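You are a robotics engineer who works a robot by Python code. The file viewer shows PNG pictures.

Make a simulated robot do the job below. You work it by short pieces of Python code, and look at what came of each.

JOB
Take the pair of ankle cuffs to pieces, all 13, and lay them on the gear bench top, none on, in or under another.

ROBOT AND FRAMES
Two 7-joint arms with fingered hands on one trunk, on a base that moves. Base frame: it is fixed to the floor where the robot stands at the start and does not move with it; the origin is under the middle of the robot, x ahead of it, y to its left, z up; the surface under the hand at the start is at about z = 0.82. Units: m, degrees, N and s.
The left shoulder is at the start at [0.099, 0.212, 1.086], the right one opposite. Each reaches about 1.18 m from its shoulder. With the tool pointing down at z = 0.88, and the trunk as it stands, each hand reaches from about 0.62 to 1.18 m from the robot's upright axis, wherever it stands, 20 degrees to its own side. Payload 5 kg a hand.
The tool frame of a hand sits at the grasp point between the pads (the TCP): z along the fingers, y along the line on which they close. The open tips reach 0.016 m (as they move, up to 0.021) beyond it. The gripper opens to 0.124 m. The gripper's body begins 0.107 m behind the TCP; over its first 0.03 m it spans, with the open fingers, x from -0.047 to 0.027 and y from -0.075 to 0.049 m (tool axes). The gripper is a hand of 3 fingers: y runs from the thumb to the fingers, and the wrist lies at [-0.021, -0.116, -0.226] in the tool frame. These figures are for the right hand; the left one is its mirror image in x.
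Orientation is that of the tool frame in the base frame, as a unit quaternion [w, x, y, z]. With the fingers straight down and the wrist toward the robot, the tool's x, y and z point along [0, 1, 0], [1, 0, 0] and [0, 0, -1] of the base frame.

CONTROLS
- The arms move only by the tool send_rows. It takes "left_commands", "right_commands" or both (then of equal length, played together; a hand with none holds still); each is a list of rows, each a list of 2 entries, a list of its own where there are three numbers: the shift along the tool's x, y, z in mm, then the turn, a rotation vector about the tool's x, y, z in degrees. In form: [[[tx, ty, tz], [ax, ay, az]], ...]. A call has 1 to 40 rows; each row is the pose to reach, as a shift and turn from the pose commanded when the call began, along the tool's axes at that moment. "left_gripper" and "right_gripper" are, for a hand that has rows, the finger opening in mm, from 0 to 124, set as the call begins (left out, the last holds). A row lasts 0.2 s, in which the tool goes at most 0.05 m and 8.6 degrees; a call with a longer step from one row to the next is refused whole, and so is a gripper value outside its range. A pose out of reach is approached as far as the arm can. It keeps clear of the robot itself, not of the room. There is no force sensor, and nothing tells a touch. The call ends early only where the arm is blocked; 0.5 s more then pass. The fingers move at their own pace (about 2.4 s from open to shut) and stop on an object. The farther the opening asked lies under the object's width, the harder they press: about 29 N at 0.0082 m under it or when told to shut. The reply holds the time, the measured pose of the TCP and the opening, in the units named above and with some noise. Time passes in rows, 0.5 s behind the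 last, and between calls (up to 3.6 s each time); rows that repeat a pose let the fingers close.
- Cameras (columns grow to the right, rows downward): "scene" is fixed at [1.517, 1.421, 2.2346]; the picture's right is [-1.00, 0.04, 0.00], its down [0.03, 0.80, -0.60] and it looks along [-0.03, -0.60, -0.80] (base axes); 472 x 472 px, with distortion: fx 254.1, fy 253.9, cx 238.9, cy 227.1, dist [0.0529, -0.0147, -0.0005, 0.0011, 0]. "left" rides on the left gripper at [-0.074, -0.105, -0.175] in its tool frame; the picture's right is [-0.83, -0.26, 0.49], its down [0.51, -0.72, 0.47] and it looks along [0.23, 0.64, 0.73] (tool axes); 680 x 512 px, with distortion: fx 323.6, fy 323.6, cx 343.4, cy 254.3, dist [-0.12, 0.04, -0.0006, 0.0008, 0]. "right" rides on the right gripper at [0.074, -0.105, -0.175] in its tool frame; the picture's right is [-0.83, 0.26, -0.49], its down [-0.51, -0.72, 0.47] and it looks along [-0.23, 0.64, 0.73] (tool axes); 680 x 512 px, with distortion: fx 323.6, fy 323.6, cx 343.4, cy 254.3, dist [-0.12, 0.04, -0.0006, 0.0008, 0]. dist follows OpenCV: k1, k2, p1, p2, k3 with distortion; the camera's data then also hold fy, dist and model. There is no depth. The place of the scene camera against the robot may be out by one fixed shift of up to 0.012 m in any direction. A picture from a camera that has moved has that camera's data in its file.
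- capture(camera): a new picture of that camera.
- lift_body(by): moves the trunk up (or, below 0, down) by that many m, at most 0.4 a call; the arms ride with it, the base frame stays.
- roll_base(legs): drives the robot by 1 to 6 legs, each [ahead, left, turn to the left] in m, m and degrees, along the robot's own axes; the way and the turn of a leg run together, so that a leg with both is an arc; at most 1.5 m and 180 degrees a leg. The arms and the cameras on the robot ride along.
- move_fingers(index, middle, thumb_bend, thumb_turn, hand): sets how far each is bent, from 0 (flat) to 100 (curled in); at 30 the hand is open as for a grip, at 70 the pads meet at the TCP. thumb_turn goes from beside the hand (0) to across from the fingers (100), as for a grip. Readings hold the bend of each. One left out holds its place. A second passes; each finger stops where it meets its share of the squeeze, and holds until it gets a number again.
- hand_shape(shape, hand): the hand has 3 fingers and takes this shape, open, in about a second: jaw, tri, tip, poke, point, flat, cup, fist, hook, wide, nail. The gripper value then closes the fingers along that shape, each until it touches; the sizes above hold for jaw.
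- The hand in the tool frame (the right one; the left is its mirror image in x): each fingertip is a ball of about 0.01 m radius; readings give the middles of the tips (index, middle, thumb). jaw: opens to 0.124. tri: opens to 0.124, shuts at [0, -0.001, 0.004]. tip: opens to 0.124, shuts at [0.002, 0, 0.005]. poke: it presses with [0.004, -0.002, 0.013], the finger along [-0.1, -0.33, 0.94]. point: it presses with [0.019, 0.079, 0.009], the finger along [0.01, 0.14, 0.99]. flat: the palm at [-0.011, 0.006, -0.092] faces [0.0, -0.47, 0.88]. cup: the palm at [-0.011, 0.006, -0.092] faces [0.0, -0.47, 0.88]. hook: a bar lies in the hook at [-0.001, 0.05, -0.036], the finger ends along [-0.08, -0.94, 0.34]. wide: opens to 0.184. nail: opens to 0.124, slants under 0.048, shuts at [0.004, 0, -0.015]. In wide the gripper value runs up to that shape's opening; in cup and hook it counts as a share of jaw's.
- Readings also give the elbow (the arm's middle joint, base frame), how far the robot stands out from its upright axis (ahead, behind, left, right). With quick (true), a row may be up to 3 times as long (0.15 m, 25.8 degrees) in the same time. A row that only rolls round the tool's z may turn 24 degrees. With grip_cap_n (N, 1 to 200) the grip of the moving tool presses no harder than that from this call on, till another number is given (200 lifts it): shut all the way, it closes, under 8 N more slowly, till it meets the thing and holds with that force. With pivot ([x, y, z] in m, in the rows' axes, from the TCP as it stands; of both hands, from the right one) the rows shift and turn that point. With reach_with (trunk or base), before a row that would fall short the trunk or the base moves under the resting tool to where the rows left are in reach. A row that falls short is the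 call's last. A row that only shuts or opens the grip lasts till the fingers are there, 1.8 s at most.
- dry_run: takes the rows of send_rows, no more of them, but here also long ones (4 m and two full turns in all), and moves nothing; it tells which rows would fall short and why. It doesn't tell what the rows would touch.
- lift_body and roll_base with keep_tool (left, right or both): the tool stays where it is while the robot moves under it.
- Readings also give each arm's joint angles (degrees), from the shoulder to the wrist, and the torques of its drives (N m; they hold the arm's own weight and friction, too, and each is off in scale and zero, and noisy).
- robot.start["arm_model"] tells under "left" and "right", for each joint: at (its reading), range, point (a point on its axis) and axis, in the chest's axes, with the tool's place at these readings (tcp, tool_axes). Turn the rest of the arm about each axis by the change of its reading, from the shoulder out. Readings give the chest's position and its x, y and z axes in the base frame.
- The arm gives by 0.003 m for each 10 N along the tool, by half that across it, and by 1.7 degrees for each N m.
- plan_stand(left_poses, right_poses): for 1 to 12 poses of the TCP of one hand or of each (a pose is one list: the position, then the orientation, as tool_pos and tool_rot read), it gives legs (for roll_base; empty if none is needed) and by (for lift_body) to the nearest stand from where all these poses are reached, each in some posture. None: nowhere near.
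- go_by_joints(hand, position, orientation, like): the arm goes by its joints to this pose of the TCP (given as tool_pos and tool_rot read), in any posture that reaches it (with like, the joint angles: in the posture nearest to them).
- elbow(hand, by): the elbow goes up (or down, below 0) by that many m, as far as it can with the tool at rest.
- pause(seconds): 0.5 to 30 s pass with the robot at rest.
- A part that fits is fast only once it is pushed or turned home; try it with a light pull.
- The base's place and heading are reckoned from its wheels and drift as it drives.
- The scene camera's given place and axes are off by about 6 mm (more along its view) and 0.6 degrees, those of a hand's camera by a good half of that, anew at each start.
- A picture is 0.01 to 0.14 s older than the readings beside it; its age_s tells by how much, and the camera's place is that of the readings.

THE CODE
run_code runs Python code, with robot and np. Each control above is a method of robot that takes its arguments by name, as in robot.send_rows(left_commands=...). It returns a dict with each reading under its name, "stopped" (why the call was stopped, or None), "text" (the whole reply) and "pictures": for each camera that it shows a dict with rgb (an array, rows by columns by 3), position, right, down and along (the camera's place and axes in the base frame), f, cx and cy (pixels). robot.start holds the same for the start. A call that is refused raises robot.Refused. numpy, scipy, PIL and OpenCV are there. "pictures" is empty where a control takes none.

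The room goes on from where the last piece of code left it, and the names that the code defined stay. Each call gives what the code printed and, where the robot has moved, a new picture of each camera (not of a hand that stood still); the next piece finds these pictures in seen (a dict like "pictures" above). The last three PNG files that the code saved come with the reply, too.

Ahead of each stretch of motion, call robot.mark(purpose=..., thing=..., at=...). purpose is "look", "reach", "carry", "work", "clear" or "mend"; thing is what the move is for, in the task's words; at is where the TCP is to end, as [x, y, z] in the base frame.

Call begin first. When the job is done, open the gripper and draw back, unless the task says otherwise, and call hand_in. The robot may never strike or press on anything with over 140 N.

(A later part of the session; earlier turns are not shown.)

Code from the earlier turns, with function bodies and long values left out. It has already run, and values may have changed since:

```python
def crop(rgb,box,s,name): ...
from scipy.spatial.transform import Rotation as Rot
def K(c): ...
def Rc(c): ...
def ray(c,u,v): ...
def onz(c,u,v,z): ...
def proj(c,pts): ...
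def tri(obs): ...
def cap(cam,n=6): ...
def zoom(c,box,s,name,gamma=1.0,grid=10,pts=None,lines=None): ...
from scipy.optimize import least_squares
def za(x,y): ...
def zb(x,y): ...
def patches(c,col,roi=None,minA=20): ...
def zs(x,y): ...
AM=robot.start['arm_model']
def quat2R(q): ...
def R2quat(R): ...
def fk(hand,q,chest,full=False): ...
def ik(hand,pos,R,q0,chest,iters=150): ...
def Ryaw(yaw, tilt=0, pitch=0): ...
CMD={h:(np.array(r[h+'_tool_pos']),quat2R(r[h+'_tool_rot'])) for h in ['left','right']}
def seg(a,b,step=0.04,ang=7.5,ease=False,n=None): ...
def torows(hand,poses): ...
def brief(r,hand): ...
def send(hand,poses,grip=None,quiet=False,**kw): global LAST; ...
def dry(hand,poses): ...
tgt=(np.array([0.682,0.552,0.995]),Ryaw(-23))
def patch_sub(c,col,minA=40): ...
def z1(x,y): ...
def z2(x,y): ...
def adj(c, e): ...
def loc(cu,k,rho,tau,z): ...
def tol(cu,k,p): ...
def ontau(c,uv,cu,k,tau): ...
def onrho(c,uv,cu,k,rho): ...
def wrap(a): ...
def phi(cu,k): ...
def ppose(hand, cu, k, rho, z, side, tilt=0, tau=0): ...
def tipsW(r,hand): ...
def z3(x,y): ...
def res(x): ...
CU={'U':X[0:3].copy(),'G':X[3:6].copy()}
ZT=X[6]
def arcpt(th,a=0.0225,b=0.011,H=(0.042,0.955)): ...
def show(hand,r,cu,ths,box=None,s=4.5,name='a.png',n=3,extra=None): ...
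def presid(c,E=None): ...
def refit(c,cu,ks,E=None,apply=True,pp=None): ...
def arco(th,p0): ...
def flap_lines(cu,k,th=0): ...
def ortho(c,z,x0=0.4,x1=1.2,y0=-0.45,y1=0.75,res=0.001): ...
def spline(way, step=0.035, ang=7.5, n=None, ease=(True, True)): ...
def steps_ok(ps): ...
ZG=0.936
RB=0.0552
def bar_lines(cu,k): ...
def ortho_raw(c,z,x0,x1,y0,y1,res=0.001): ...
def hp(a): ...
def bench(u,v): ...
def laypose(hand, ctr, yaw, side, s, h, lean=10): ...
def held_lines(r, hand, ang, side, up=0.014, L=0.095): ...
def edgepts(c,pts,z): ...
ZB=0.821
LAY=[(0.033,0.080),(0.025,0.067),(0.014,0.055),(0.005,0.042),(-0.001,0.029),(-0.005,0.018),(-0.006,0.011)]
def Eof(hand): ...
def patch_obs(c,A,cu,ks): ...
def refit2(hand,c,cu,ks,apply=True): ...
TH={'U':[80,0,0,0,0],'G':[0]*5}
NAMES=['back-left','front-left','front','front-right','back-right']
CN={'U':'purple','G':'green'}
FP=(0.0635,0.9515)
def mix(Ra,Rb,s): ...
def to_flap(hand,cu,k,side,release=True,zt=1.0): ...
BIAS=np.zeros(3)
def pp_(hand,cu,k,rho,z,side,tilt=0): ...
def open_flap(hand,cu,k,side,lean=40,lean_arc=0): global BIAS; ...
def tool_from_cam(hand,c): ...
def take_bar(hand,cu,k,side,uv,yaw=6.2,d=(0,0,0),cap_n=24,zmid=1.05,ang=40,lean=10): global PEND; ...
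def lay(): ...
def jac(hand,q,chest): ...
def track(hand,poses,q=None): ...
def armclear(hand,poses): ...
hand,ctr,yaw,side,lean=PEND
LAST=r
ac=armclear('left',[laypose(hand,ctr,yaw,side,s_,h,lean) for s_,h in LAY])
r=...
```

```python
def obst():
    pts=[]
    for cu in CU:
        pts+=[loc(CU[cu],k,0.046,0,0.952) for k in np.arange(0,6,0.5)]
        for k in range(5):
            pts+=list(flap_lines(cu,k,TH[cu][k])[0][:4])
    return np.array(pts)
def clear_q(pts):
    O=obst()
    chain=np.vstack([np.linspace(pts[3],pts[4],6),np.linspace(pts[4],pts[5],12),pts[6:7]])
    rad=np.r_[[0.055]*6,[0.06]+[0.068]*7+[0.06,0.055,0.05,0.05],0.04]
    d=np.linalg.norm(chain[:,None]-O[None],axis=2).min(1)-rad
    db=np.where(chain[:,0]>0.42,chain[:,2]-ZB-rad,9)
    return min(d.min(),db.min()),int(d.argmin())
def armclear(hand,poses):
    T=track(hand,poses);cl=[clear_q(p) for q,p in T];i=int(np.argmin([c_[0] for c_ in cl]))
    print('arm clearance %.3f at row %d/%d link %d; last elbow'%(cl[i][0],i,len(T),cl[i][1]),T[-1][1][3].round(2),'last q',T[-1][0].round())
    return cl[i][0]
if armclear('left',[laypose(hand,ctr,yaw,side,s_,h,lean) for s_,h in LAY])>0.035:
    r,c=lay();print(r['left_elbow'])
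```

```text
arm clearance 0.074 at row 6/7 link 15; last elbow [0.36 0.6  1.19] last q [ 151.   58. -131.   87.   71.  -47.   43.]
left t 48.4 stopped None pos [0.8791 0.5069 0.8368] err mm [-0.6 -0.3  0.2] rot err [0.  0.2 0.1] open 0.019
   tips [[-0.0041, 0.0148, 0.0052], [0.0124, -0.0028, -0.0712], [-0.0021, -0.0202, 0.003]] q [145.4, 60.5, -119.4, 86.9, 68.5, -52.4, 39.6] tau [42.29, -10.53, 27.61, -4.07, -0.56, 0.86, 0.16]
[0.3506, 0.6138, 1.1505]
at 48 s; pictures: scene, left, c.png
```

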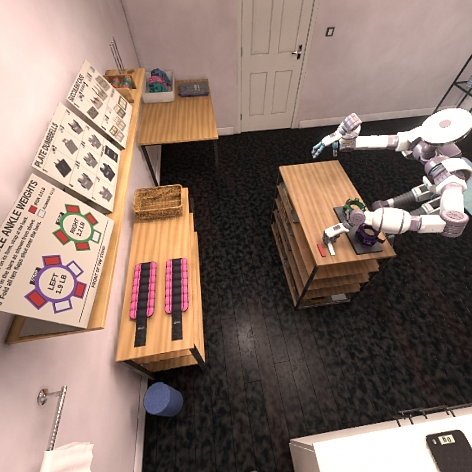

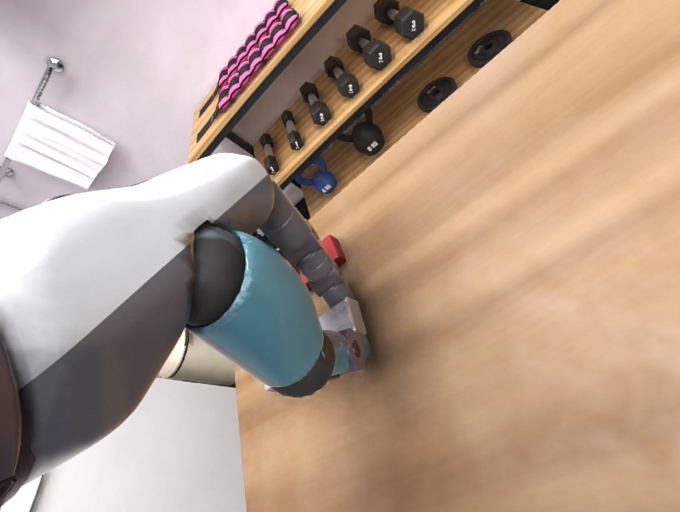

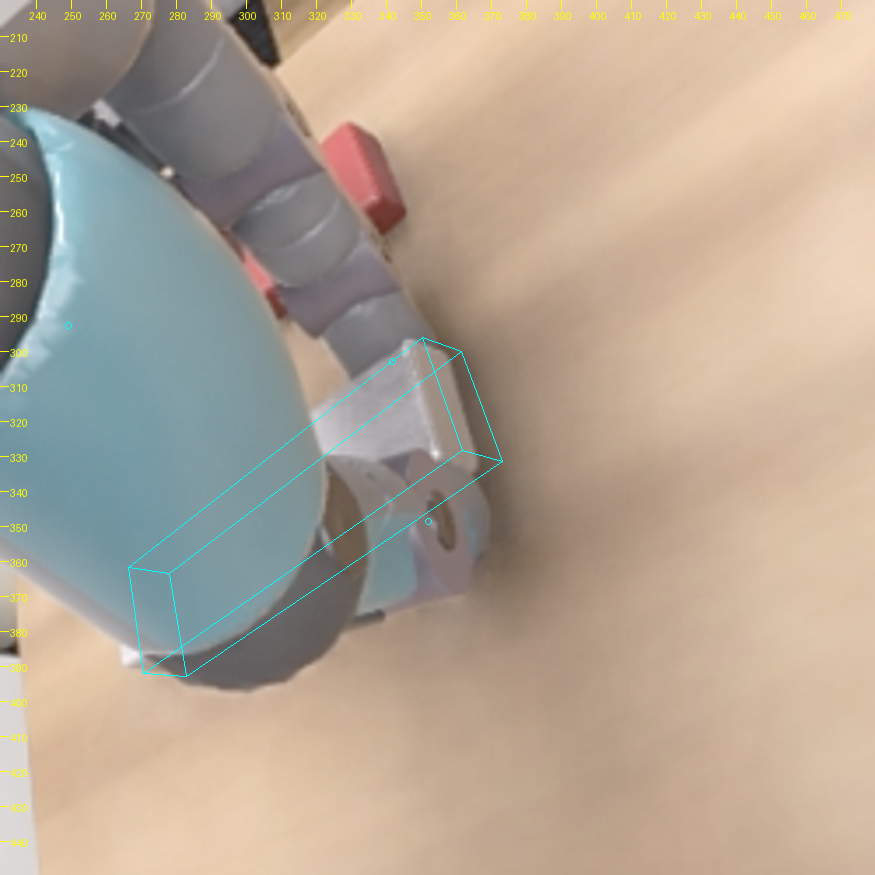

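```python
chestC=(np.array(LAST['chest position']),np.array(LAST['chest axes']).T)
def mk_toflap(start,hand,cu,k,side,zt=1.0):
    p0,R0=start;b=ppose(hand,cu,k,*FP,side);a=(b[0]+[0,0,0.03],b[1])
    up=(p0+[0,0,0.03],R0);m1=p0*0.7+a[0]*0.3;m1[2]=zt-0.035;m2=p0*0.25+a[0]*0.75;m2[2]=zt+0.01
    return spline([start,up,(m1,mix(R0,b[1],0.35)),(m2,mix(R0,b[1],0.8)),a],0.038,7.5,ease=(True,False))+[(b[0]+[0,0,dz],b[1]) for dz in [0.014,0.004,0]]
def mk_carry(start,hand,side,uv,yaw=6.2,lean=10,zmid=1.05):
    p0,R0=start;hov=laypose(hand,bench(*uv),yaw,side,0.036,0.10,lean)
    ups=[(p0+[0,0,dz],R0) for dz in [0.005,0.016,0.033,0.054,0.078,0.102]];top=(p0+[0,0,0.122],R0)
    m1=top[0]*0.75+hov[0]*0.25;m1[2]=zmid+0.012;m2=top[0]*0.3+hov[0]*0.7;m2[2]=zmid-0.03
    return ups+spline([ups[-1],top,(m1,mix(R0,hov[1],0.35)),(m2,mix(R0,hov[1],0.8)),hov],0.036,7.5,ease=(False,True))
def mk_lay(hand,side,uv,yaw=6.2,lean=10): return [laypose(hand,bench(*uv),yaw,side,s_,h,lean) for s_,h in LAY]
def mk_arc(hand,cu,k,side,la=0): return [ppose(hand,cu,k,*arco(t,FP),side,la*t/82) for t in [6,17,32,48,63,75,82]]
def mk_tobar(start,hand,cu,k,side,lean=40,la=0): return [start]+spline([start,ppose(hand,cu,k,0.078,0.940,side,(lean+la)/2),ppose(hand,cu,k,RB,ZG,side,lean)],0.012,7.5)
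g0=ppose('left','U',0,RB,ZG,-1,40);t0=(g0[0]+[0,0,0.113],g0[1]);hv=laypose('left',bench(0.46,-0.1),6.2,-1,0.035,0.095)
DATA=[([42.8,85.4,31.6,115.5,86.9,-92.8,23.1],seg((np.array([0.5712,0.5282,1.1125]),Ryaw(0)),tgt,0.03,5,True),[25.3,99.7,18.5,100.0,107.6,-59.3,-11.7]),
([23.7,95.6,15.8,98.3,105.6,-56.4,-16.5],mk_tobar(ppose('left','U',0,*arco(84,FP),-1),'left','U',0,-1),[0.5,102.4,24.9,80.7,155.0,-66.7,-29.6]),
([0.7,102.2,24.8,80.8,154.7,-66.7,-29.5],[(g0[0]+[0,0,dz],g0[1]) for dz in [0.005,0.015,0.03,0.047,0.065,0.085,0.103,0.113]],[8.9,104.3,27.0,78.8,152.6,-73.8,-20.8]),
([8.9,104.3,27.0,78.8,152.6,-73.8,-20.8],spline([t0,((t0[0]+hv[0])/2*[1,1,0]+[0,0,1.03],mix(t0[1],hv[1],.5)),hv],0.035,7),[-14.2,138.9,20.6,71.2,110.1,-33.3,21.1]),
([-14.2,138.9,20.6,71.2,110.1,-33.3,21.1],mk_lay('left',-1,(0.46,-0.1)),[-23.5,135.8,31.2,74.4,90.5,-34.3,36.2]),
([-23.5,135.8,31.2,74.4,90.5,-34.3,36.2],mk_toflap(mk_lay('left',-1,(0.46,-0.1))[-1],'left','U',1,-1),[56.2,102.1,-15.0,123.5,67.7,-74.4,71.7]),
([54.8,101.0,-12.7,123.4,67.0,-76.4,72.5],mk_arc('left','U',1,-1,20),[72.8,114.2,-44.8,123.5,74.3,-41.2,76.2]),
([72.8,114.2,-44.8,123.5,74.3,-41.2,76.2],mk_tobar(mk_arc('left','U',1,-1,20)[-1],'left','U',1,-1,40,20),[78.9,113.6,-55.0,123.1,76.9,-22.4,81.8]),
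([78.9,113.6,-55.0,123.1,76.8,-22.5,81.9],mk_carry(ppose('left','U',1,RB,ZG,-1,40),'left',-1,(0.40,-0.1)),[94.8,53.7,-31.6,83.7,45.9,-85.2,13.0]),
([157.7,60.2,-129.0,83.6,79.2,-52.2,31.0],mk_lay('left',-1,(0.40,-0.1)),[145.4,60.5,-119.4,86.9,68.5,-52.4,39.6])]
for q0,ps,q1 in DATA:
    T=track('left',ps,q0);print(len(ps),(T[-1][0]-q1).round(),'elbow z pred',T[-1][1][3][2].round(3),'true',fk('left',q1,chestC,True)[2][3][2].round(3))
d=robot.dry_run(left_commands=torows('left',mk_toflap(CMD['left'],'left','U',2,1)));print(d)
```

```text
7 [ 1. -0.  0.  0. -0. -1.  0.] elbow z pred 1.164 true 1.164
8 [ 2. -0. -1.  1. -1.  0.  2.] elbow z pred 1.157 true 1.157
8 [ 2.  0. -1.  0. -0.  0.  1.] elbow z pred 1.188 true 1.185
10 [  3.   7. -12.   0.  16.   6.  -7.] elbow z pred 1.324 true 1.289
7 [  5.   8. -15.   0.  14.   9.  -2.] elbow z pred 1.279 true 1.233
15 [-2. -0.  3. -0.  0. -2.  1.] elbow z pred 1.179 true 1.178
7 [ 2. -0. -0.  0.  1. -1. -1.] elbow z pred 1.232 true 1.235
6 [ 1.  0.  0.  0.  1. -1. -1.] elbow z pred 1.217 true 1.216
17 [-102.   76.   56.    0.   47.   46.   19.] elbow z pred 1.287 true 0.95
7 [  7.  -3. -11.   0.   3.   5.   2.] elbow z pred 1.182 true 1.15
{'stopped': None, 'text': 'every row is in reach\nleft fingertips at the last pose, as now bent (base frame): [[0.584, 0.469, 0.951], [0.597, 0.489, 1.027], [0.581, 0.504, 0.953]]', 'every row is in reach': '', 'left fingertips at the last pose, as now bent (base frame)': [[0.584, 0.469, 0.951], [0.597, 0.489, 1.027], [0.581, 0.504, 0.953]], 'pictures': {}}
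at 48 s; pictures: scene
```

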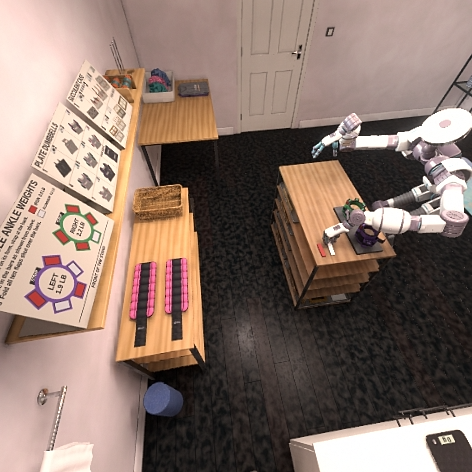

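```python
def track(hand,poses,q=None,g=0.15,m=30,sub=2):
    chest=(np.array(LAST['chest position']),np.array(LAST['chest axes']).T);q=np.array(LAST[hand+'_joint angles'] if q is None else q,float);out=[]
    rng=np.array(AM[hand]['range']);prev=fk(hand,q,chest)
    for pose in poses:
      for pt,Rt in seg(prev,pose,n=sub):
        for it in range(3):
            p,R,J,pts=jac(hand,q,chest);e=np.r_[pt-p,Rot.from_matrix(Rt@R.T).as_rotvec()]
            Jp=J.T@np.linalg.inv(J@J.T+1e-5*np.eye(6));dq=np.degrees(Jp@e)
            if it==0:
                push=np.maximum(rng[:,0]+m-q,0)-np.maximum(q-rng[:,1]+m,0)
                dq=dq+(np.eye(7)-Jp@J)@(g*push)
            q=np.clip(q+dq,rng[:,0],rng[:,1])
      prev=pose;out.append((q.copy(),fk(hand,q,chest,True)[2]))
    return out
for g_,m_ in [(0.15,30),(0.3,20),(0.3,30),(0.6,20),(0.6,25),(1,25)]:
    print(g_,m_,[round(track('left',ps,q0,g_,m_)[-1][1][3][2]-fk('left',q1,chestC,True)[2][3][2],3) for q0,ps,q1 in DATA])
for q,p in track('left',DATA[8][1],DATA[8][0],0.3,30): print(q.round(),p[3].round(2))
```

```text
0.15 30 [np.float64(-0.003), np.float64(-0.005), np.float64(-0.018), np.float64(0.015), np.float64(0.021), np.float64(-0.127), np.float64(-0.002), np.float64(0.001), np.float64(0.335), np.float64(-0.006)]
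0.3 20 [np.float64(-0.002), np.float64(-0.003), np.float64(-0.015), np.float64(0.023), np.float64(0.019), np.float64(-0.148), np.float64(-0.002), np.float64(0.001), np.float64(0.342), np.float64(0.017)]
0.3 30 [np.float64(-0.004), np.float64(-0.01), np.float64(-0.029), np.float64(-0.002), np.float64(-0.002), np.float64(-0.114), np.float64(-0.002), np.float64(0.001), np.float64(0.328), np.float64(-0.016)]
0.6 20 [np.float64(-0.002), np.float64(-0.006), np.float64(-0.023), np.float64(0.013), np.float64(-0.002), np.float64(-0.124), np.float64(-0.002), np.float64(0.001), np.float64(0.34), np.float64(0.011)]
0.6 25 [np.float64(-0.003), np.float64(-0.011), np.float64(-0.033), np.float64(-0.006), np.float64(-0.02), np.float64(-0.112), np.float64(-0.002), np.float64(0.001), np.float64(0.329), np.float64(-0.007)]
1 25 [np.float64(-0.003), np.float64(-0.016), np.float64(-0.042), np.float64(-0.023), np.float64(-0.044), np.float64(-0.107), np.float64(-0.002), np.float64(0.001), np.float64(0.321), np.float64(-0.013)]
[ 79. 114. -54. 123.  79. -23.  80.] [-0.    0.66  1.22]
[ 79. 115. -52. 123.  82. -24.  79.] [-0.    0.66  1.22]
[ 79. 115. -51. 123.  85. -26.  77.] [-0.01  0.66  1.23]
[ 80. 116. -49. 123.  89. -28.  74.] [-0.01  0.65  1.23]
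[ 81. 116. -46. 122.  92. -30.  72.] [-0.01  0.65  1.23]
[ 81. 116. -44. 121.  95. -33.  71.] [-0.02  0.65  1.23]
[ 81. 115. -40. 120.  97. -38.  67.] [-0.01  0.65  1.23]
[ 76. 111. -32. 117.  94. -45.  62.] [0.03 0.67 1.22]
[ 69. 103. -19. 112.  89. -55.  58.] [0.08 0.68 1.18]
[ 45. 103.   3. 108.  89. -57.  52.] [0.12 0.68 1.19]
[ 29. 110.  12. 103.  92. -51.  47.] [0.16 0.66 1.25]
[ 19. 117.  16.  99.  94. -48.  42.] [0.2  0.63 1.29]
[ 11. 122.  19.  94.  95. -46.  37.] [0.24 0.61 1.3 ]
[  5. 124.  21.  91.  95. -44.  35.] [0.27 0.6  1.3 ]
[ -0. 126.  24.  88.  94. -43.  33.] [0.3  0.59 1.3 ]
[ -6. 128.  26.  85.  93. -41.  32.] [0.33 0.58 1.29]
[ -9. 128.  27.  84.  91. -41.  32.] [0.34 0.58 1.28]
at 48 s; pictures: none, as the robot has not moved
```

```python
track.__defaults__=(None,0.2,28,2)
def mk_carry(start,hand,side,uv,yaw=6.2,lean=10,zmid=1.05):
    p0,R0=start;hov=laypose(hand,bench(*uv),yaw,side,0.036,0.13,lean)
    ups=[(p0+[0,0,dz],R0) for dz in [0.005,0.016,0.033,0.054,0.078,0.102]];top=(p0+[0,0,0.122],R0)
    m1=top[0]*0.75+hov[0]*0.25;m1[2]=zmid+0.012;m2=top[0]*0.3+hov[0]*0.7;m2[2]=zmid-0.02
    return ups+spline([ups[-1],top,(m1,mix(R0,hov[1],0.35)),(m2,mix(R0,hov[1],0.8)),hov],0.036,7.5,ease=(False,True))
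LAY=[(0.036,0.112),(0.035,0.092),(0.031,0.077),(0.024,0.066),(0.014,0.055),(0.005,0.042),(-0.001,0.029),(-0.005,0.018),(-0.006,0.011)]
def simseq(hand,items,q=None,start=None):
    q=LAST[hand+'_joint angles'] if q is None else q;cur=CMD[hand] if start is None else start
    for cu,k,side,uv,yaw in items:
        s1=mk_toflap(cur,hand,cu,k,side);s2=mk_arc(hand,cu,k,side,20);s3=mk_tobar(s2[-1],hand,cu,k,side,40,20);s4=mk_carry(s3[-1],hand,side,uv,yaw);s5=mk_lay(hand,side,uv,yaw)
        txt=f'{hand} {cu}{k}:'
        for nm,sq in [('flap',s1),('bar',s2+s3),('carry',s4),('lay',s5)]:
            T=track(hand,sq,q);q=T[-1][0];err=max(np.linalg.norm(fk(hand,t[0],chestC)[0]-p[0]) for t,p in zip(T,sq))
            txt+=f'\n    {nm} n{len(sq)} cl {min(clear_q(p)[0] for _,p in T):.3f} ez {T[-1][1][3][2]:.2f} err {err:.3f} q {q.round().astype(int).tolist()}'
        print(txt);cur=s5[-1]
simseq('left',[('U',2,1,(0.34,-0.10),6.2),('U',3,1,(0.46,-0.24),6.2),('U',4,1,(0.40,-0.24),6.2),('G',0,-1,(0.34,-0.24),6.2),('G',1,-1,(0.42,-0.38),6.2)])
print()
simseq('left',[('U',4,1,(0.34,-0.10),6.2),('U',3,1,(0.46,-0.24),6.2),('U',2,1,(0.40,-0.24),6.2),('G',0,-1,(0.34,-0.24),6.2),('G',1,-1,(0.42,-0.38),6.2)])
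```

```text
left U2:
    flap n17 cl 0.081 ez 1.10 err 0.000 q [141, 86, -94, 102, 127, -85, -65]
    bar n13 cl 0.133 ez 1.05 err 0.000 q [142, 104, -97, 122, 115, -52, -85]
    carry n21 cl 0.137 ez 1.10 err 0.000 q [134, 74, -89, 89, 86, -61, 25]
    lay n9 cl 0.043 ez 1.08 err 0.000 q [126, 76, -93, 86, 88, -49, 21]
left U3:
    flap n13 cl 0.057 ez 1.09 err 0.000 q [137, 90, -87, 120, 91, -65, 9]
    bar n13 cl 0.139 ez 1.09 err 0.000 q [134, 86, -90, 137, 46, -77, 19]
    carry n18 cl 0.107 ez 1.10 err 0.000 q [129, 54, -82, 75, 79, -63, 32]
    lay n9 cl 0.034 ez 1.05 err 0.000 q [120, 57, -83, 73, 79, -53, 29]
left U4:
    flap n13 cl 0.047 ez 1.11 err 0.000 q [135, 76, -87, 120, 61, -93, 78]
    bar n13 cl 0.097 ez 1.18 err 0.001 q [148, 57, -112, 112, 58, -115, 68]
    carry n17 cl 0.102 ez 1.13 err 0.005 q [137, 61, -94, 87, 81, -60, 39]
    lay n9 cl 0.043 ez 1.09 err 0.000 q [129, 64, -97, 86, 79, -49, 37]
left G0:
    flap n12 cl 0.059 ez 1.11 err 0.000 q [140, 76, -92, 117, 86, -63, 20]
    bar n13 cl 0.071 ez 1.09 err 0.000 q [129, 78, -91, 102, 130, -54, 1]
    carry n16 cl 0.076 ez 1.14 err 0.000 q [141, 62, -97, 100, 65, -74, 44]
    lay n9 cl 0.038 ez 1.11 err 0.000 q [133, 59, -101, 102, 56, -68, 55]
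left G1:
    flap n12 cl 0.054 ez 1.14 err 0.000 q [144, 71, -95, 132, 65, -98, 93]
    bar n13 cl 0.126 ez 1.08 err 0.000 q [138, 92, -98, 139, 51, -56, 110]
    carry n17 cl 0.130 ez 1.15 err 0.000 q [138, 43, -96, 86, 64, -76, 49]
    lay n9 cl 0.055 ez 1.10 err 0.000 q [131, 40, -99, 87, 57, -70, 58]

left U4:
    flap n12 cl 0.081 ez 1.13 err 0.000 q [146, 76, -99, 120, 63, -90, 79]
    bar n13 cl 0.097 ez 1.19 err 0.000 q [151, 57, -115, 112, 59, -114, 69]
    carry n16 cl 0.102 ez 1.12 err 0.005 q [140, 74, -95, 89, 88, -60, 26]
    lay n9 cl 0.043 ez 1.09 err 0.000 q [131, 76, -99, 86, 89, -48, 21]
left U3:
    flap n13 cl 0.057 ez 1.09 err 0.000 q [141, 90, -91, 120, 91, -65, 9]
    bar n13 cl 0.139 ez 1.09 err 0.000 q [138, 86, -95, 137, 46, -77, 20]
    carry n18 cl 0.111 ez 1.10 err 0.000 q [130, 54, -84, 75, 80, -62, 32]
    lay n9 cl 0.036 ez 1.06 err 0.000 q [121, 57, -85, 73, 80, -52, 29]
left U2:
    flap n17 cl 0.050 ez 1.09 err 0.000 q [123, 86, -74, 102, 126, -86, -64]
    bar n13 cl 0.133 ez 1.09 err 0.000 q [123, 104, -81, 122, 120, -47, -88]
    carry n21 cl 0.100 ez 1.07 err 0.000 q [123, 60, -73, 87, 75, -67, 37]
    lay n9 cl 0.027 ez 1.04 err 0.000 q [114, 63, -76, 86, 73, -56, 34]
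left G0:
    flap n12 cl 0.041 ez 1.08 err 0.000 q [122, 76, -72, 117, 84, -68, 19]
    bar n13 cl 0.071 ez 1.06 err 0.000 q [112, 78, -71, 102, 126, -57, 4]
    carry n16 cl 0.076 ez 1.10 err 0.000 q [129, 62, -81, 100, 61, -80, 41]
    lay n9 cl 0.036 ez 1.06 err 0.000 q [121, 59, -85, 102, 53, -74, 51]
left G1:
    flap n12 cl 0.049 ez 1.11 err 0.000 q [135, 71, -85, 132, 64, -101, 92]
    bar n13 cl 0.126 ez 1.08 err 0.000 q [129, 92, -90, 139, 51, -56, 110]
    carry n17 cl 0.130 ez 1.14 err 0.000 q [136, 44, -92, 86, 62, -77, 48]
    lay n9 cl 0.049 ez 1.09 err 0.000 q [128, 40, -95, 87, 55, -72, 56]
at 48 s; pictures: none, as the robot has not moved
```

```python
def to_flap(hand,cu,k,side,release=True,zt=1.0):
    b=ppose(hand,cu,k,*FP,side)
    ps=mk_toflap(CMD[hand],hand,cu,k,side,zt)
    assert armclear(hand,ps)>0.025
    d=robot.dry_run(**{hand+'_commands':torows(hand,ps)})
    assert 'every row is in reach' in d['text'],d['text']
    robot.mark(purpose='clear',thing='bar laid on the bench',at=(CMD[hand][0]+[0,0,0.03]).tolist())
    send(hand,[CMD[hand]],grip=42,quiet=True)
    robot.mark(purpose='reach',thing=f'{NAMES[k]} flap of the {CN[cu]} ankle cuff',at=b[0].tolist())
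    r=send(hand,ps);print('elbow',r[hand+'_elbow'])
    return r,look_flap(hand,cu,k,r)
def look_flap(hand,cu,k,r):
    global BIAS
    c=show(hand,r,cu,TH[cu])
    refit2(hand,c,cu,[i for i in range(5) if TH[cu][i]==0])
    p,R=tool_from_cam(hand,c);BIAS=-0.6*(p-CMD[hand][0])
    print('tips',[tol(CU[cu],k,x) for x in (p+np.array(r[hand+'_fingertips'])@R.T)[[0,2]]],'bias',BIAS)
    return c
r,c=to_flap('left','U',2,1)
```

```text
arm clearance 0.081 at row 0/17 link 13; last elbow [0.17 0.69 1.1 ] last q [141.  86. -94. 102. 127. -85. -65.]
left t 54.0 stopped None pos [0.5855 0.4847 0.9555] err mm [-0.4  1.2 -0.5] rot err [0.1 0.2 0. ] open 0.0417
   tips [[-0.0002, 0.0311, 0.0057], [0.0118, -0.0033, -0.0564], [-0.0006, -0.0316, 0.0041]] q [145.8, 86.2, -97.5, 102.0, 127.1, -85.3, -64.6] tau [25.4, -13.88, 27.84, -1.71, 1.75, 0.35, 0.21]
elbow [0.1675, 0.6867, 1.0951]
refit U [2] [0.6454 0.4947 7.4927] delta [-0.0025  0.003   0.    ] rms 0.0
tips [array([0.0618, 0.0344, 0.9505]), array([ 0.0621, -0.0283,  0.9521])] bias [ 0.0007  0.0001 -0.0001]
at 54 s; pictures: scene, left, a.png
```

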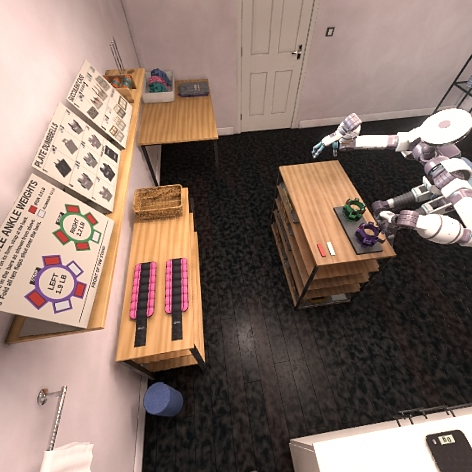

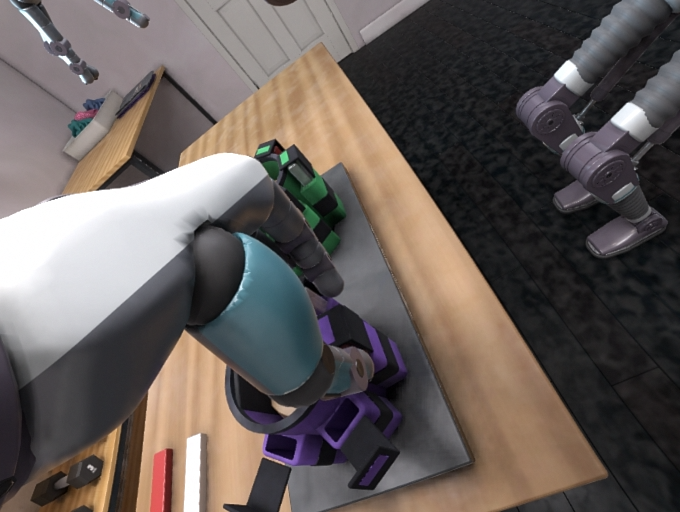

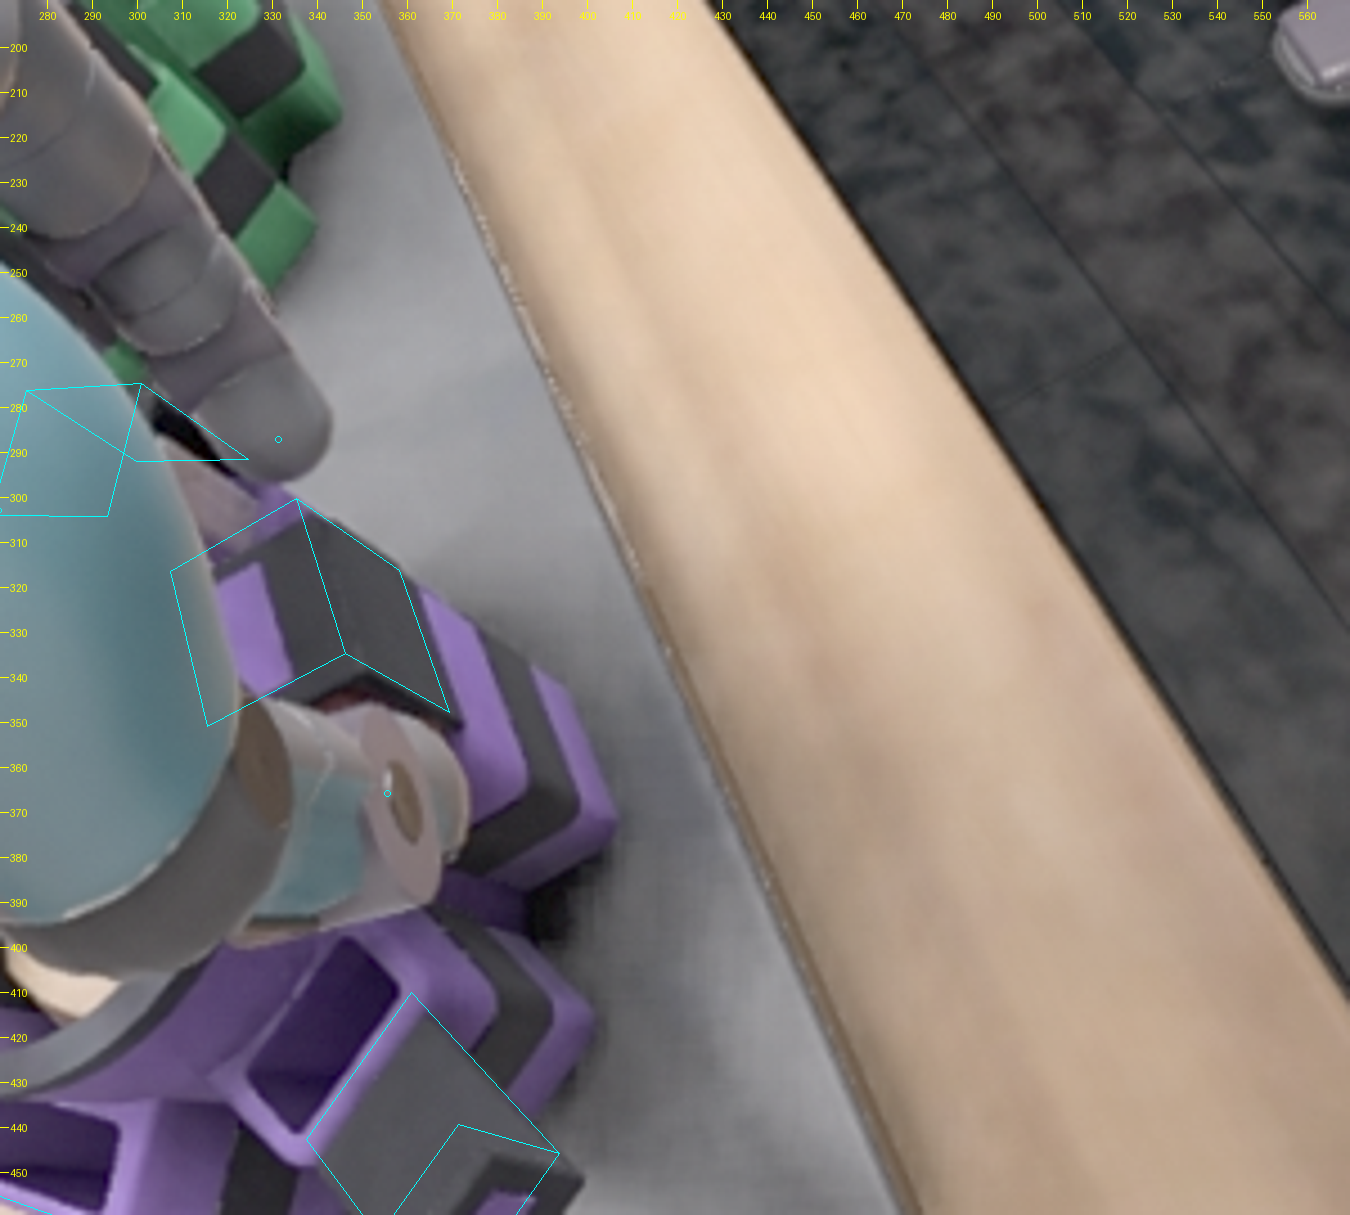

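```python
def refit_pts(hand,c,cu,obs,box0=(270,190),s_=4.5):
    A=adj(c,Eof(hand))
    f=lambda x:np.concatenate([proj(A,loc(np.r_[x,CU[cu][2]],k,*p))[0]-(np.array(box0)+np.array(q)/s_-.5) for k,p,q in obs])
    s=least_squares(f,CU[cu][:2],x_scale=[.001,.001]);print('refit',s.x,'delta',s.x-CU[cu][:2],s.fun.round(1));CU[cu][:2]=s.x
refit_pts('left',c,'U',[(2,(0.0656,0.0135,ZT),(309,513)),(2,(0.0656,-0.0135,ZT),(358,671)),(2,(0.0656,-0.0135,0.922),(463,728))])
RB=0.0560
def open_flap(hand,cu,k,side,lean=40,lean_arc=20):
    b=pp_(hand,cu,k,*FP,side)
    s2=[pp_(hand,cu,k,*arco(t,FP),side,lean_arc*t/82) for t in [6,17,32,48,63,75,82]]
    g=pp_(hand,cu,k,RB,ZG,side,lean)
    s3=[s2[-1]]+spline([s2[-1],pp_(hand,cu,k,0.078,0.940,side,(lean+lean_arc)/2),g],0.012,7.5)
    assert armclear(hand,s2+s3)>0.025
    d=robot.dry_run(**{hand+'_commands':torows(hand,[b]+s2+s3)})
    assert 'every row is in reach' in d['text'],d['text']
    r=send(hand,[b]*3,grip=0,grip_cap_n=10)
    assert 0.018<r[hand+'_opening']<0.031
    robot.mark(purpose='work',thing=f'{NAMES[k]} flap of the {CN[cu]} ankle cuff',at=s2[-1][0].tolist())
    r=send(hand,s2);TH[cu][k]=80
    c=show(hand,r,cu,TH[cu],name='b.png',s=3)
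    assert 0.018<r[hand+'_opening']<0.031
    robot.mark(purpose='reach',thing=f'bar in the {NAMES[k]} pocket of the {CN[cu]} cuff',at=g[0].tolist())
    r=send(hand,s3,grip=42);print('elbow',r[hand+'_elbow'])
    c=show(hand,r,cu,TH[cu],extra=bar_lines(cu,k),box=(280,240,430,400) if hand=='left' else (256,240,406,400),s=7)
    p,R=tool_from_cam(hand,c)
    print('tips',[tol(CU[cu],k,x) for x in (p+np.array(r[hand+'_fingertips'])@R.T)[[0,2]]],'sway',(p-r[hand+'_tool_pos'])*1000)
    return r,c
r,c=open_flap('left','U',2,1)
```

```text
refit [0.6463 0.4948] delta [0.0009 0.0001] [-0.   0.   0.2 -0.1 -0.1  0. ]
arm clearance 0.133 at row 12/13 link 18; last elbow [0.02 0.68 1.05] last q [143. 104. -97. 122. 116. -53. -85.]
left t 55.0 stopped None pos [0.5845 0.4877 0.9561] err mm [-0.5  0.9  0.2] rot err [0.2 0.2 0. ] open 0.023
   tips [[-0.0012, 0.0227, 0.0067], [0.0118, -0.0033, -0.0564], [0.0004, -0.0236, 0.0033]] q [145.7, 86.4, -97.4, 101.9, 127.1, -85.5, -64.8] tau [25.48, -13.06, 27.52, -1.24, 1.68, 0.32, 0.18]
left t 57.0 stopped None pos [0.5518 0.484  0.9319] err mm [-0.8  1.5  1.2] rot err [-0.1 -0.2  0. ] open 0.0245
   tips [[-0.0017, 0.0215, 0.0049], [0.0122, -0.0025, -0.0713], [-0.001, -0.0205, 0.003]] q [144.6, 99.7, -96.2, 117.1, 119.8, -70.0, -73.5] tau [13.05, -11.96, 25.25, -0.46, 0.92, 1.15, -0.09]
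left t 59.7 stopped None pos [0.5908 0.4876 0.9412] err mm [1.4 0.3 1.2] rot err [ 0.2 -0.1  0. ] open 0.0426
   tips [[-0.0013, 0.0316, 0.0051], [0.0125, -0.0041, -0.0574], [-0.0003, -0.032, 0.0039]] q [147.4, 104.4, -100.4, 121.7, 114.4, -53.9, -84.1] tau [12.53, -13.93, 27.08, -0.84, 1.2, 1.3, 0.18]
elbow [0.0264, 0.6832, 1.0399]
tips [array([0.0555, 0.0323, 0.9344]), array([ 0.0557, -0.0313,  0.9359])] sway [-1.7875 -0.9849 -2.0511]
at 60 s; pictures: scene, left, b.png, a.png
```

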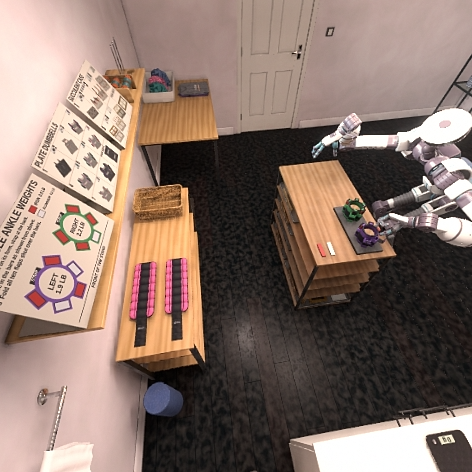

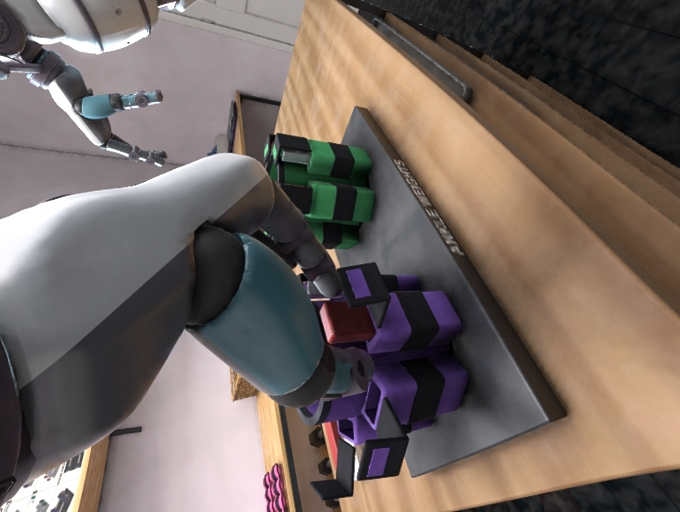

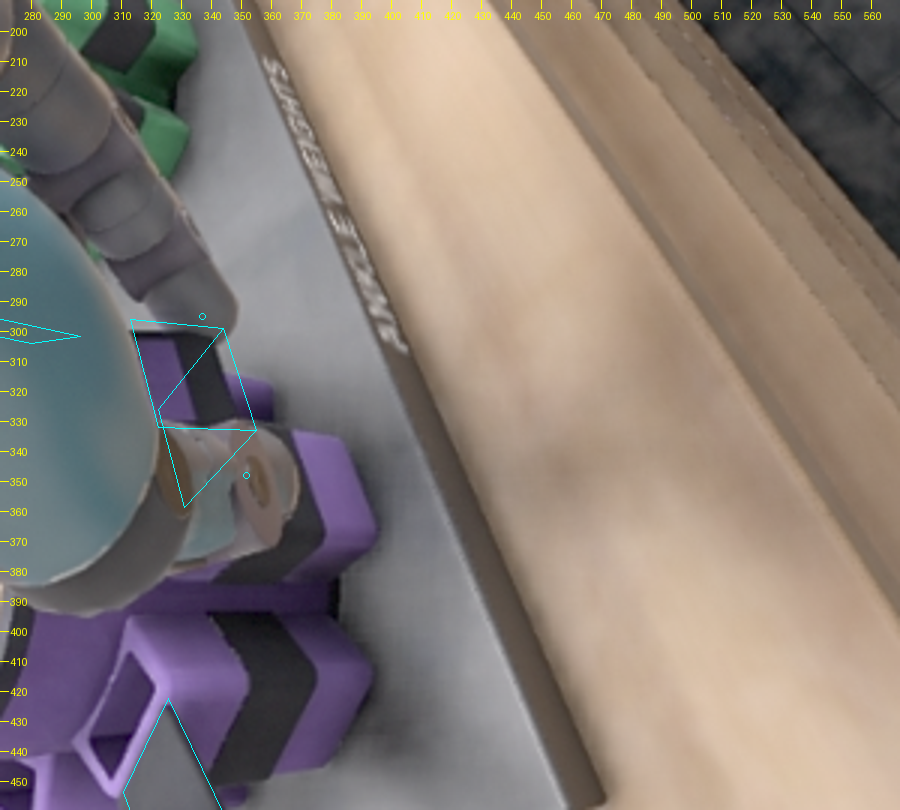

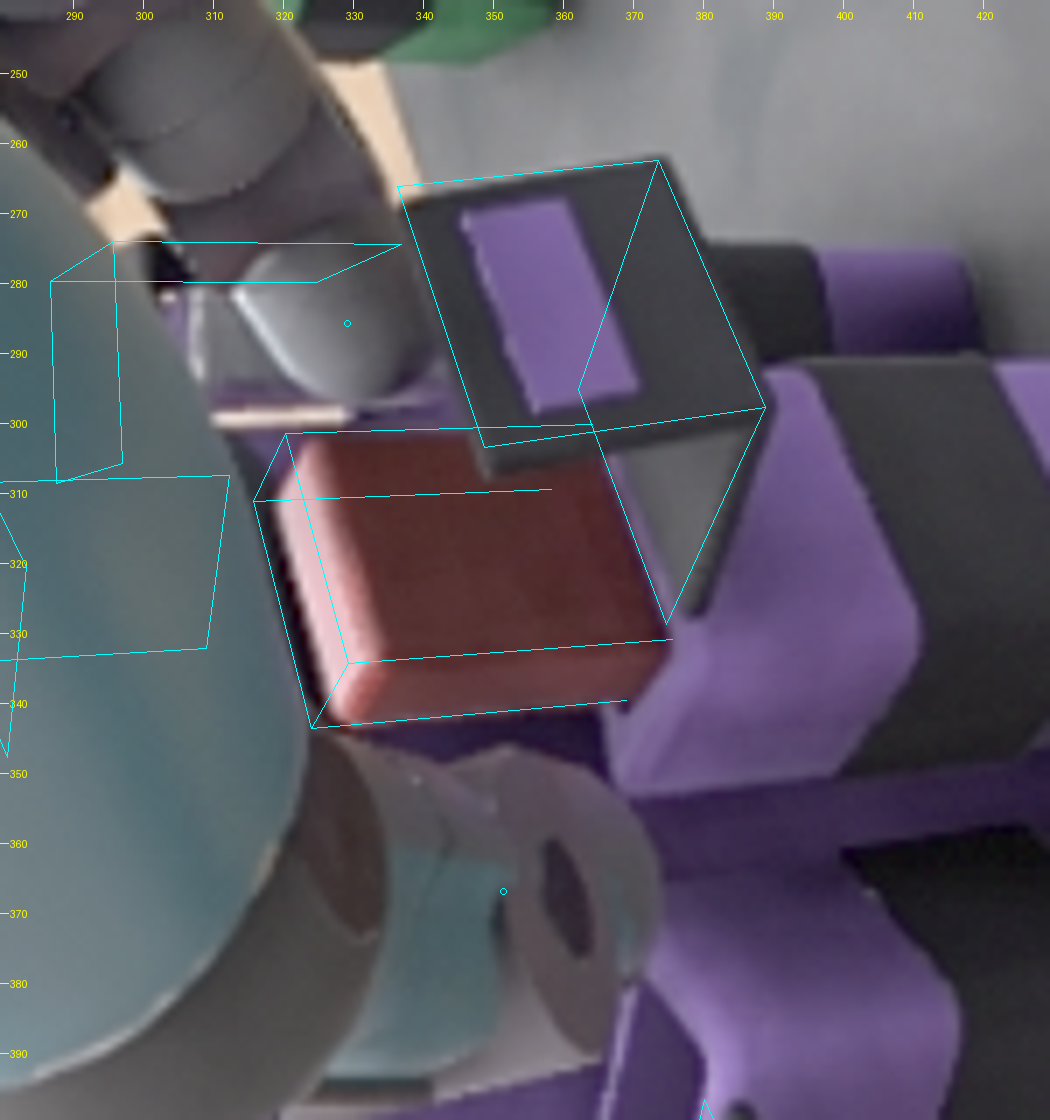

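```python
def take_bar(hand,cu,k,side,uv,yaw=6.2,d=(0,0,0),cap_n=24,zmid=1.05,ang=35,lean=10):
    global PEND
    p0,R0=CMD[hand];a=np.radians(phi(cu,k))
    p0=p0+np.array([d[0]*np.cos(a)-d[1]*np.sin(a),d[0]*np.sin(a)+d[1]*np.cos(a),d[2]])
    ctr=bench(*uv);ps=mk_carry((p0,R0),hand,side,uv,yaw,lean,zmid)
    assert armclear(hand,ps)>0.025
    dd=robot.dry_run(**{hand+'_commands':torows(hand,ps+mk_lay(hand,side,uv,yaw,lean))})
    assert 'every row is in reach' in dd['text'],dd['text']
    r=send(hand,[(p0,R0)]*3,grip=0,grip_cap_n=cap_n)
    assert 0.018<r[hand+'_opening']<0.028
    robot.mark(purpose='carry',thing=f'bar from the {NAMES[k]} pocket of the {CN[cu]} cuff',at=laypose(hand,ctr,yaw,side,-0.006,0.011,lean)[0].tolist())
    r=send(hand,ps);print('elbow',r[hand+'_elbow'])
    c=show(hand,r,cu,[None]*5,box=(270,230,490,450) if hand=='left' else (195,230,415,450),s=4,extra=held_lines(r,hand,ang,side,up=0.012,L=0.098),name='b.png')
    PEND=(hand,ctr,yaw,side,lean)
    armclear(hand,mk_lay(hand,side,uv,yaw,lean))
    return r,c
def lay():
    hand,ctr,yaw,side,lean=PEND
    assert 0.017<LAST[hand+'_opening']<0.028
    ps=[laypose(hand,ctr,yaw,side,s_,h,lean) for s_,h in LAY]
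    assert armclear(hand,ps)>0.025
    r=send(hand,ps);print('elbow',r[hand+'_elbow'])
    c=show(hand,r,'U',[None]*5,box=(230,200,480,450) if hand=='left' else (205,200,455,450),s=3.5,extra=held_lines(r,hand,86-lean,side,up=0.012,L=0.098),name='c.png')
    return r,c
r,c=take_bar('left','U',2,1,(0.34,-0.10),d=(0,0,-0.001))
```

```text
arm clearance 0.134 at row 0/21 link 18; last elbow [0.26 0.66 1.1 ] last q [135.  74. -89.  89.  86. -61.  25.]
left t 60.8 stopped None pos [0.5891 0.4878 0.9391] err mm [-0.3  0.5  0.1] rot err [ 0.1  0.1 -0. ] open 0.0207
   tips [[-0.0026, 0.022, 0.006], [0.0125, -0.0041, -0.0574], [-0.0003, -0.0219, 0.0038]] q [147.3, 104.6, -100.5, 121.8, 114.5, -53.6, -84.4] tau [12.86, -13.41, 27.63, -1.01, 1.03, 1.06, 0.12]
left t 65.7 stopped None pos [0.8159 0.5402 0.9541] err mm [-0.   2.1 -1.2] rot err [ 0.   0.1 -0.1] open 0.0201
   tips [[-0.0034, 0.0189, 0.0058], [0.0135, -0.0039, -0.0715], [-0.0011, -0.0192, 0.0029]] q [135.7, 74.1, -91.5, 88.6, 86.8, -60.0, 25.4] tau [41.34, -6.95, 36.67, -0.66, 0.38, 1.74, 0.1]
elbow [0.2649, 0.6637, 1.111]
arm clearance 0.042 at row 8/9 link 18; last elbow [0.25 0.67 1.08] last q [128.  76. -95.  86.  88. -48.  21.]
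at 66 s; pictures: scene, left, b.png
```

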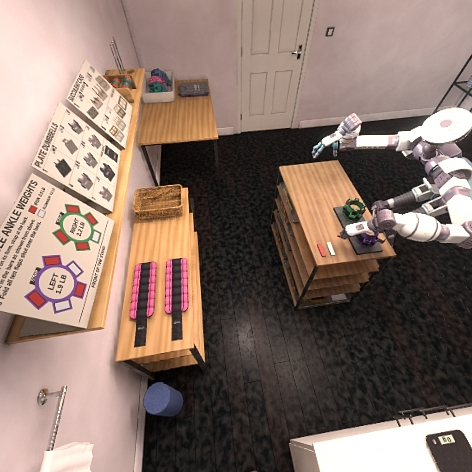

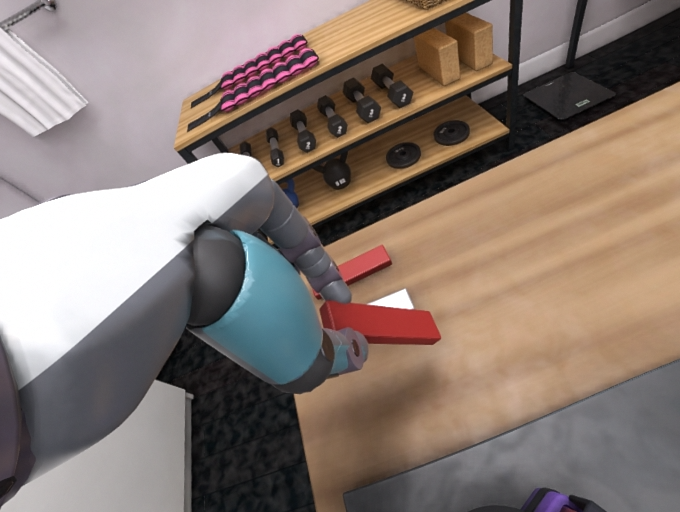

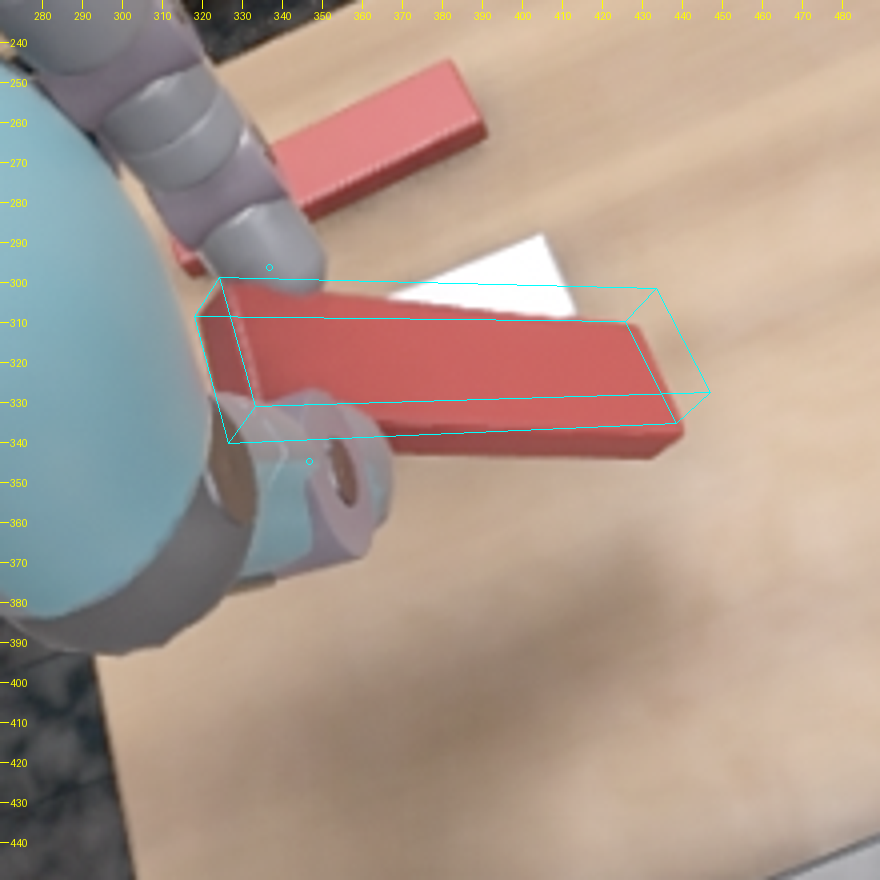

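```python
r,c=lay()
```

```text
arm clearance 0.042 at row 8/9 link 18; last elbow [0.25 0.67 1.08] last q [128.  76. -95.  86.  88. -48.  21.]
left t 67.8 stopped None pos [0.8119 0.5815 0.8362] err mm [ 0.5  1.7 -0.1] rot err [ 0.  -0.2  0.3] open 0.0207
   tips [[-0.002, 0.0183, 0.0036], [0.0135, -0.0039, -0.0715], [-0.0028, -0.0188, 0.0031]] q [128.4, 76.0, -96.3, 85.7, 88.7, -47.7, 20.1] tau [35.36, -2.15, 32.05, 0.53, 0.25, 1.61, 0.02]
elbow [0.2479, 0.6664, 1.0855]
at 68 s; pictures: scene, left, c.png
```

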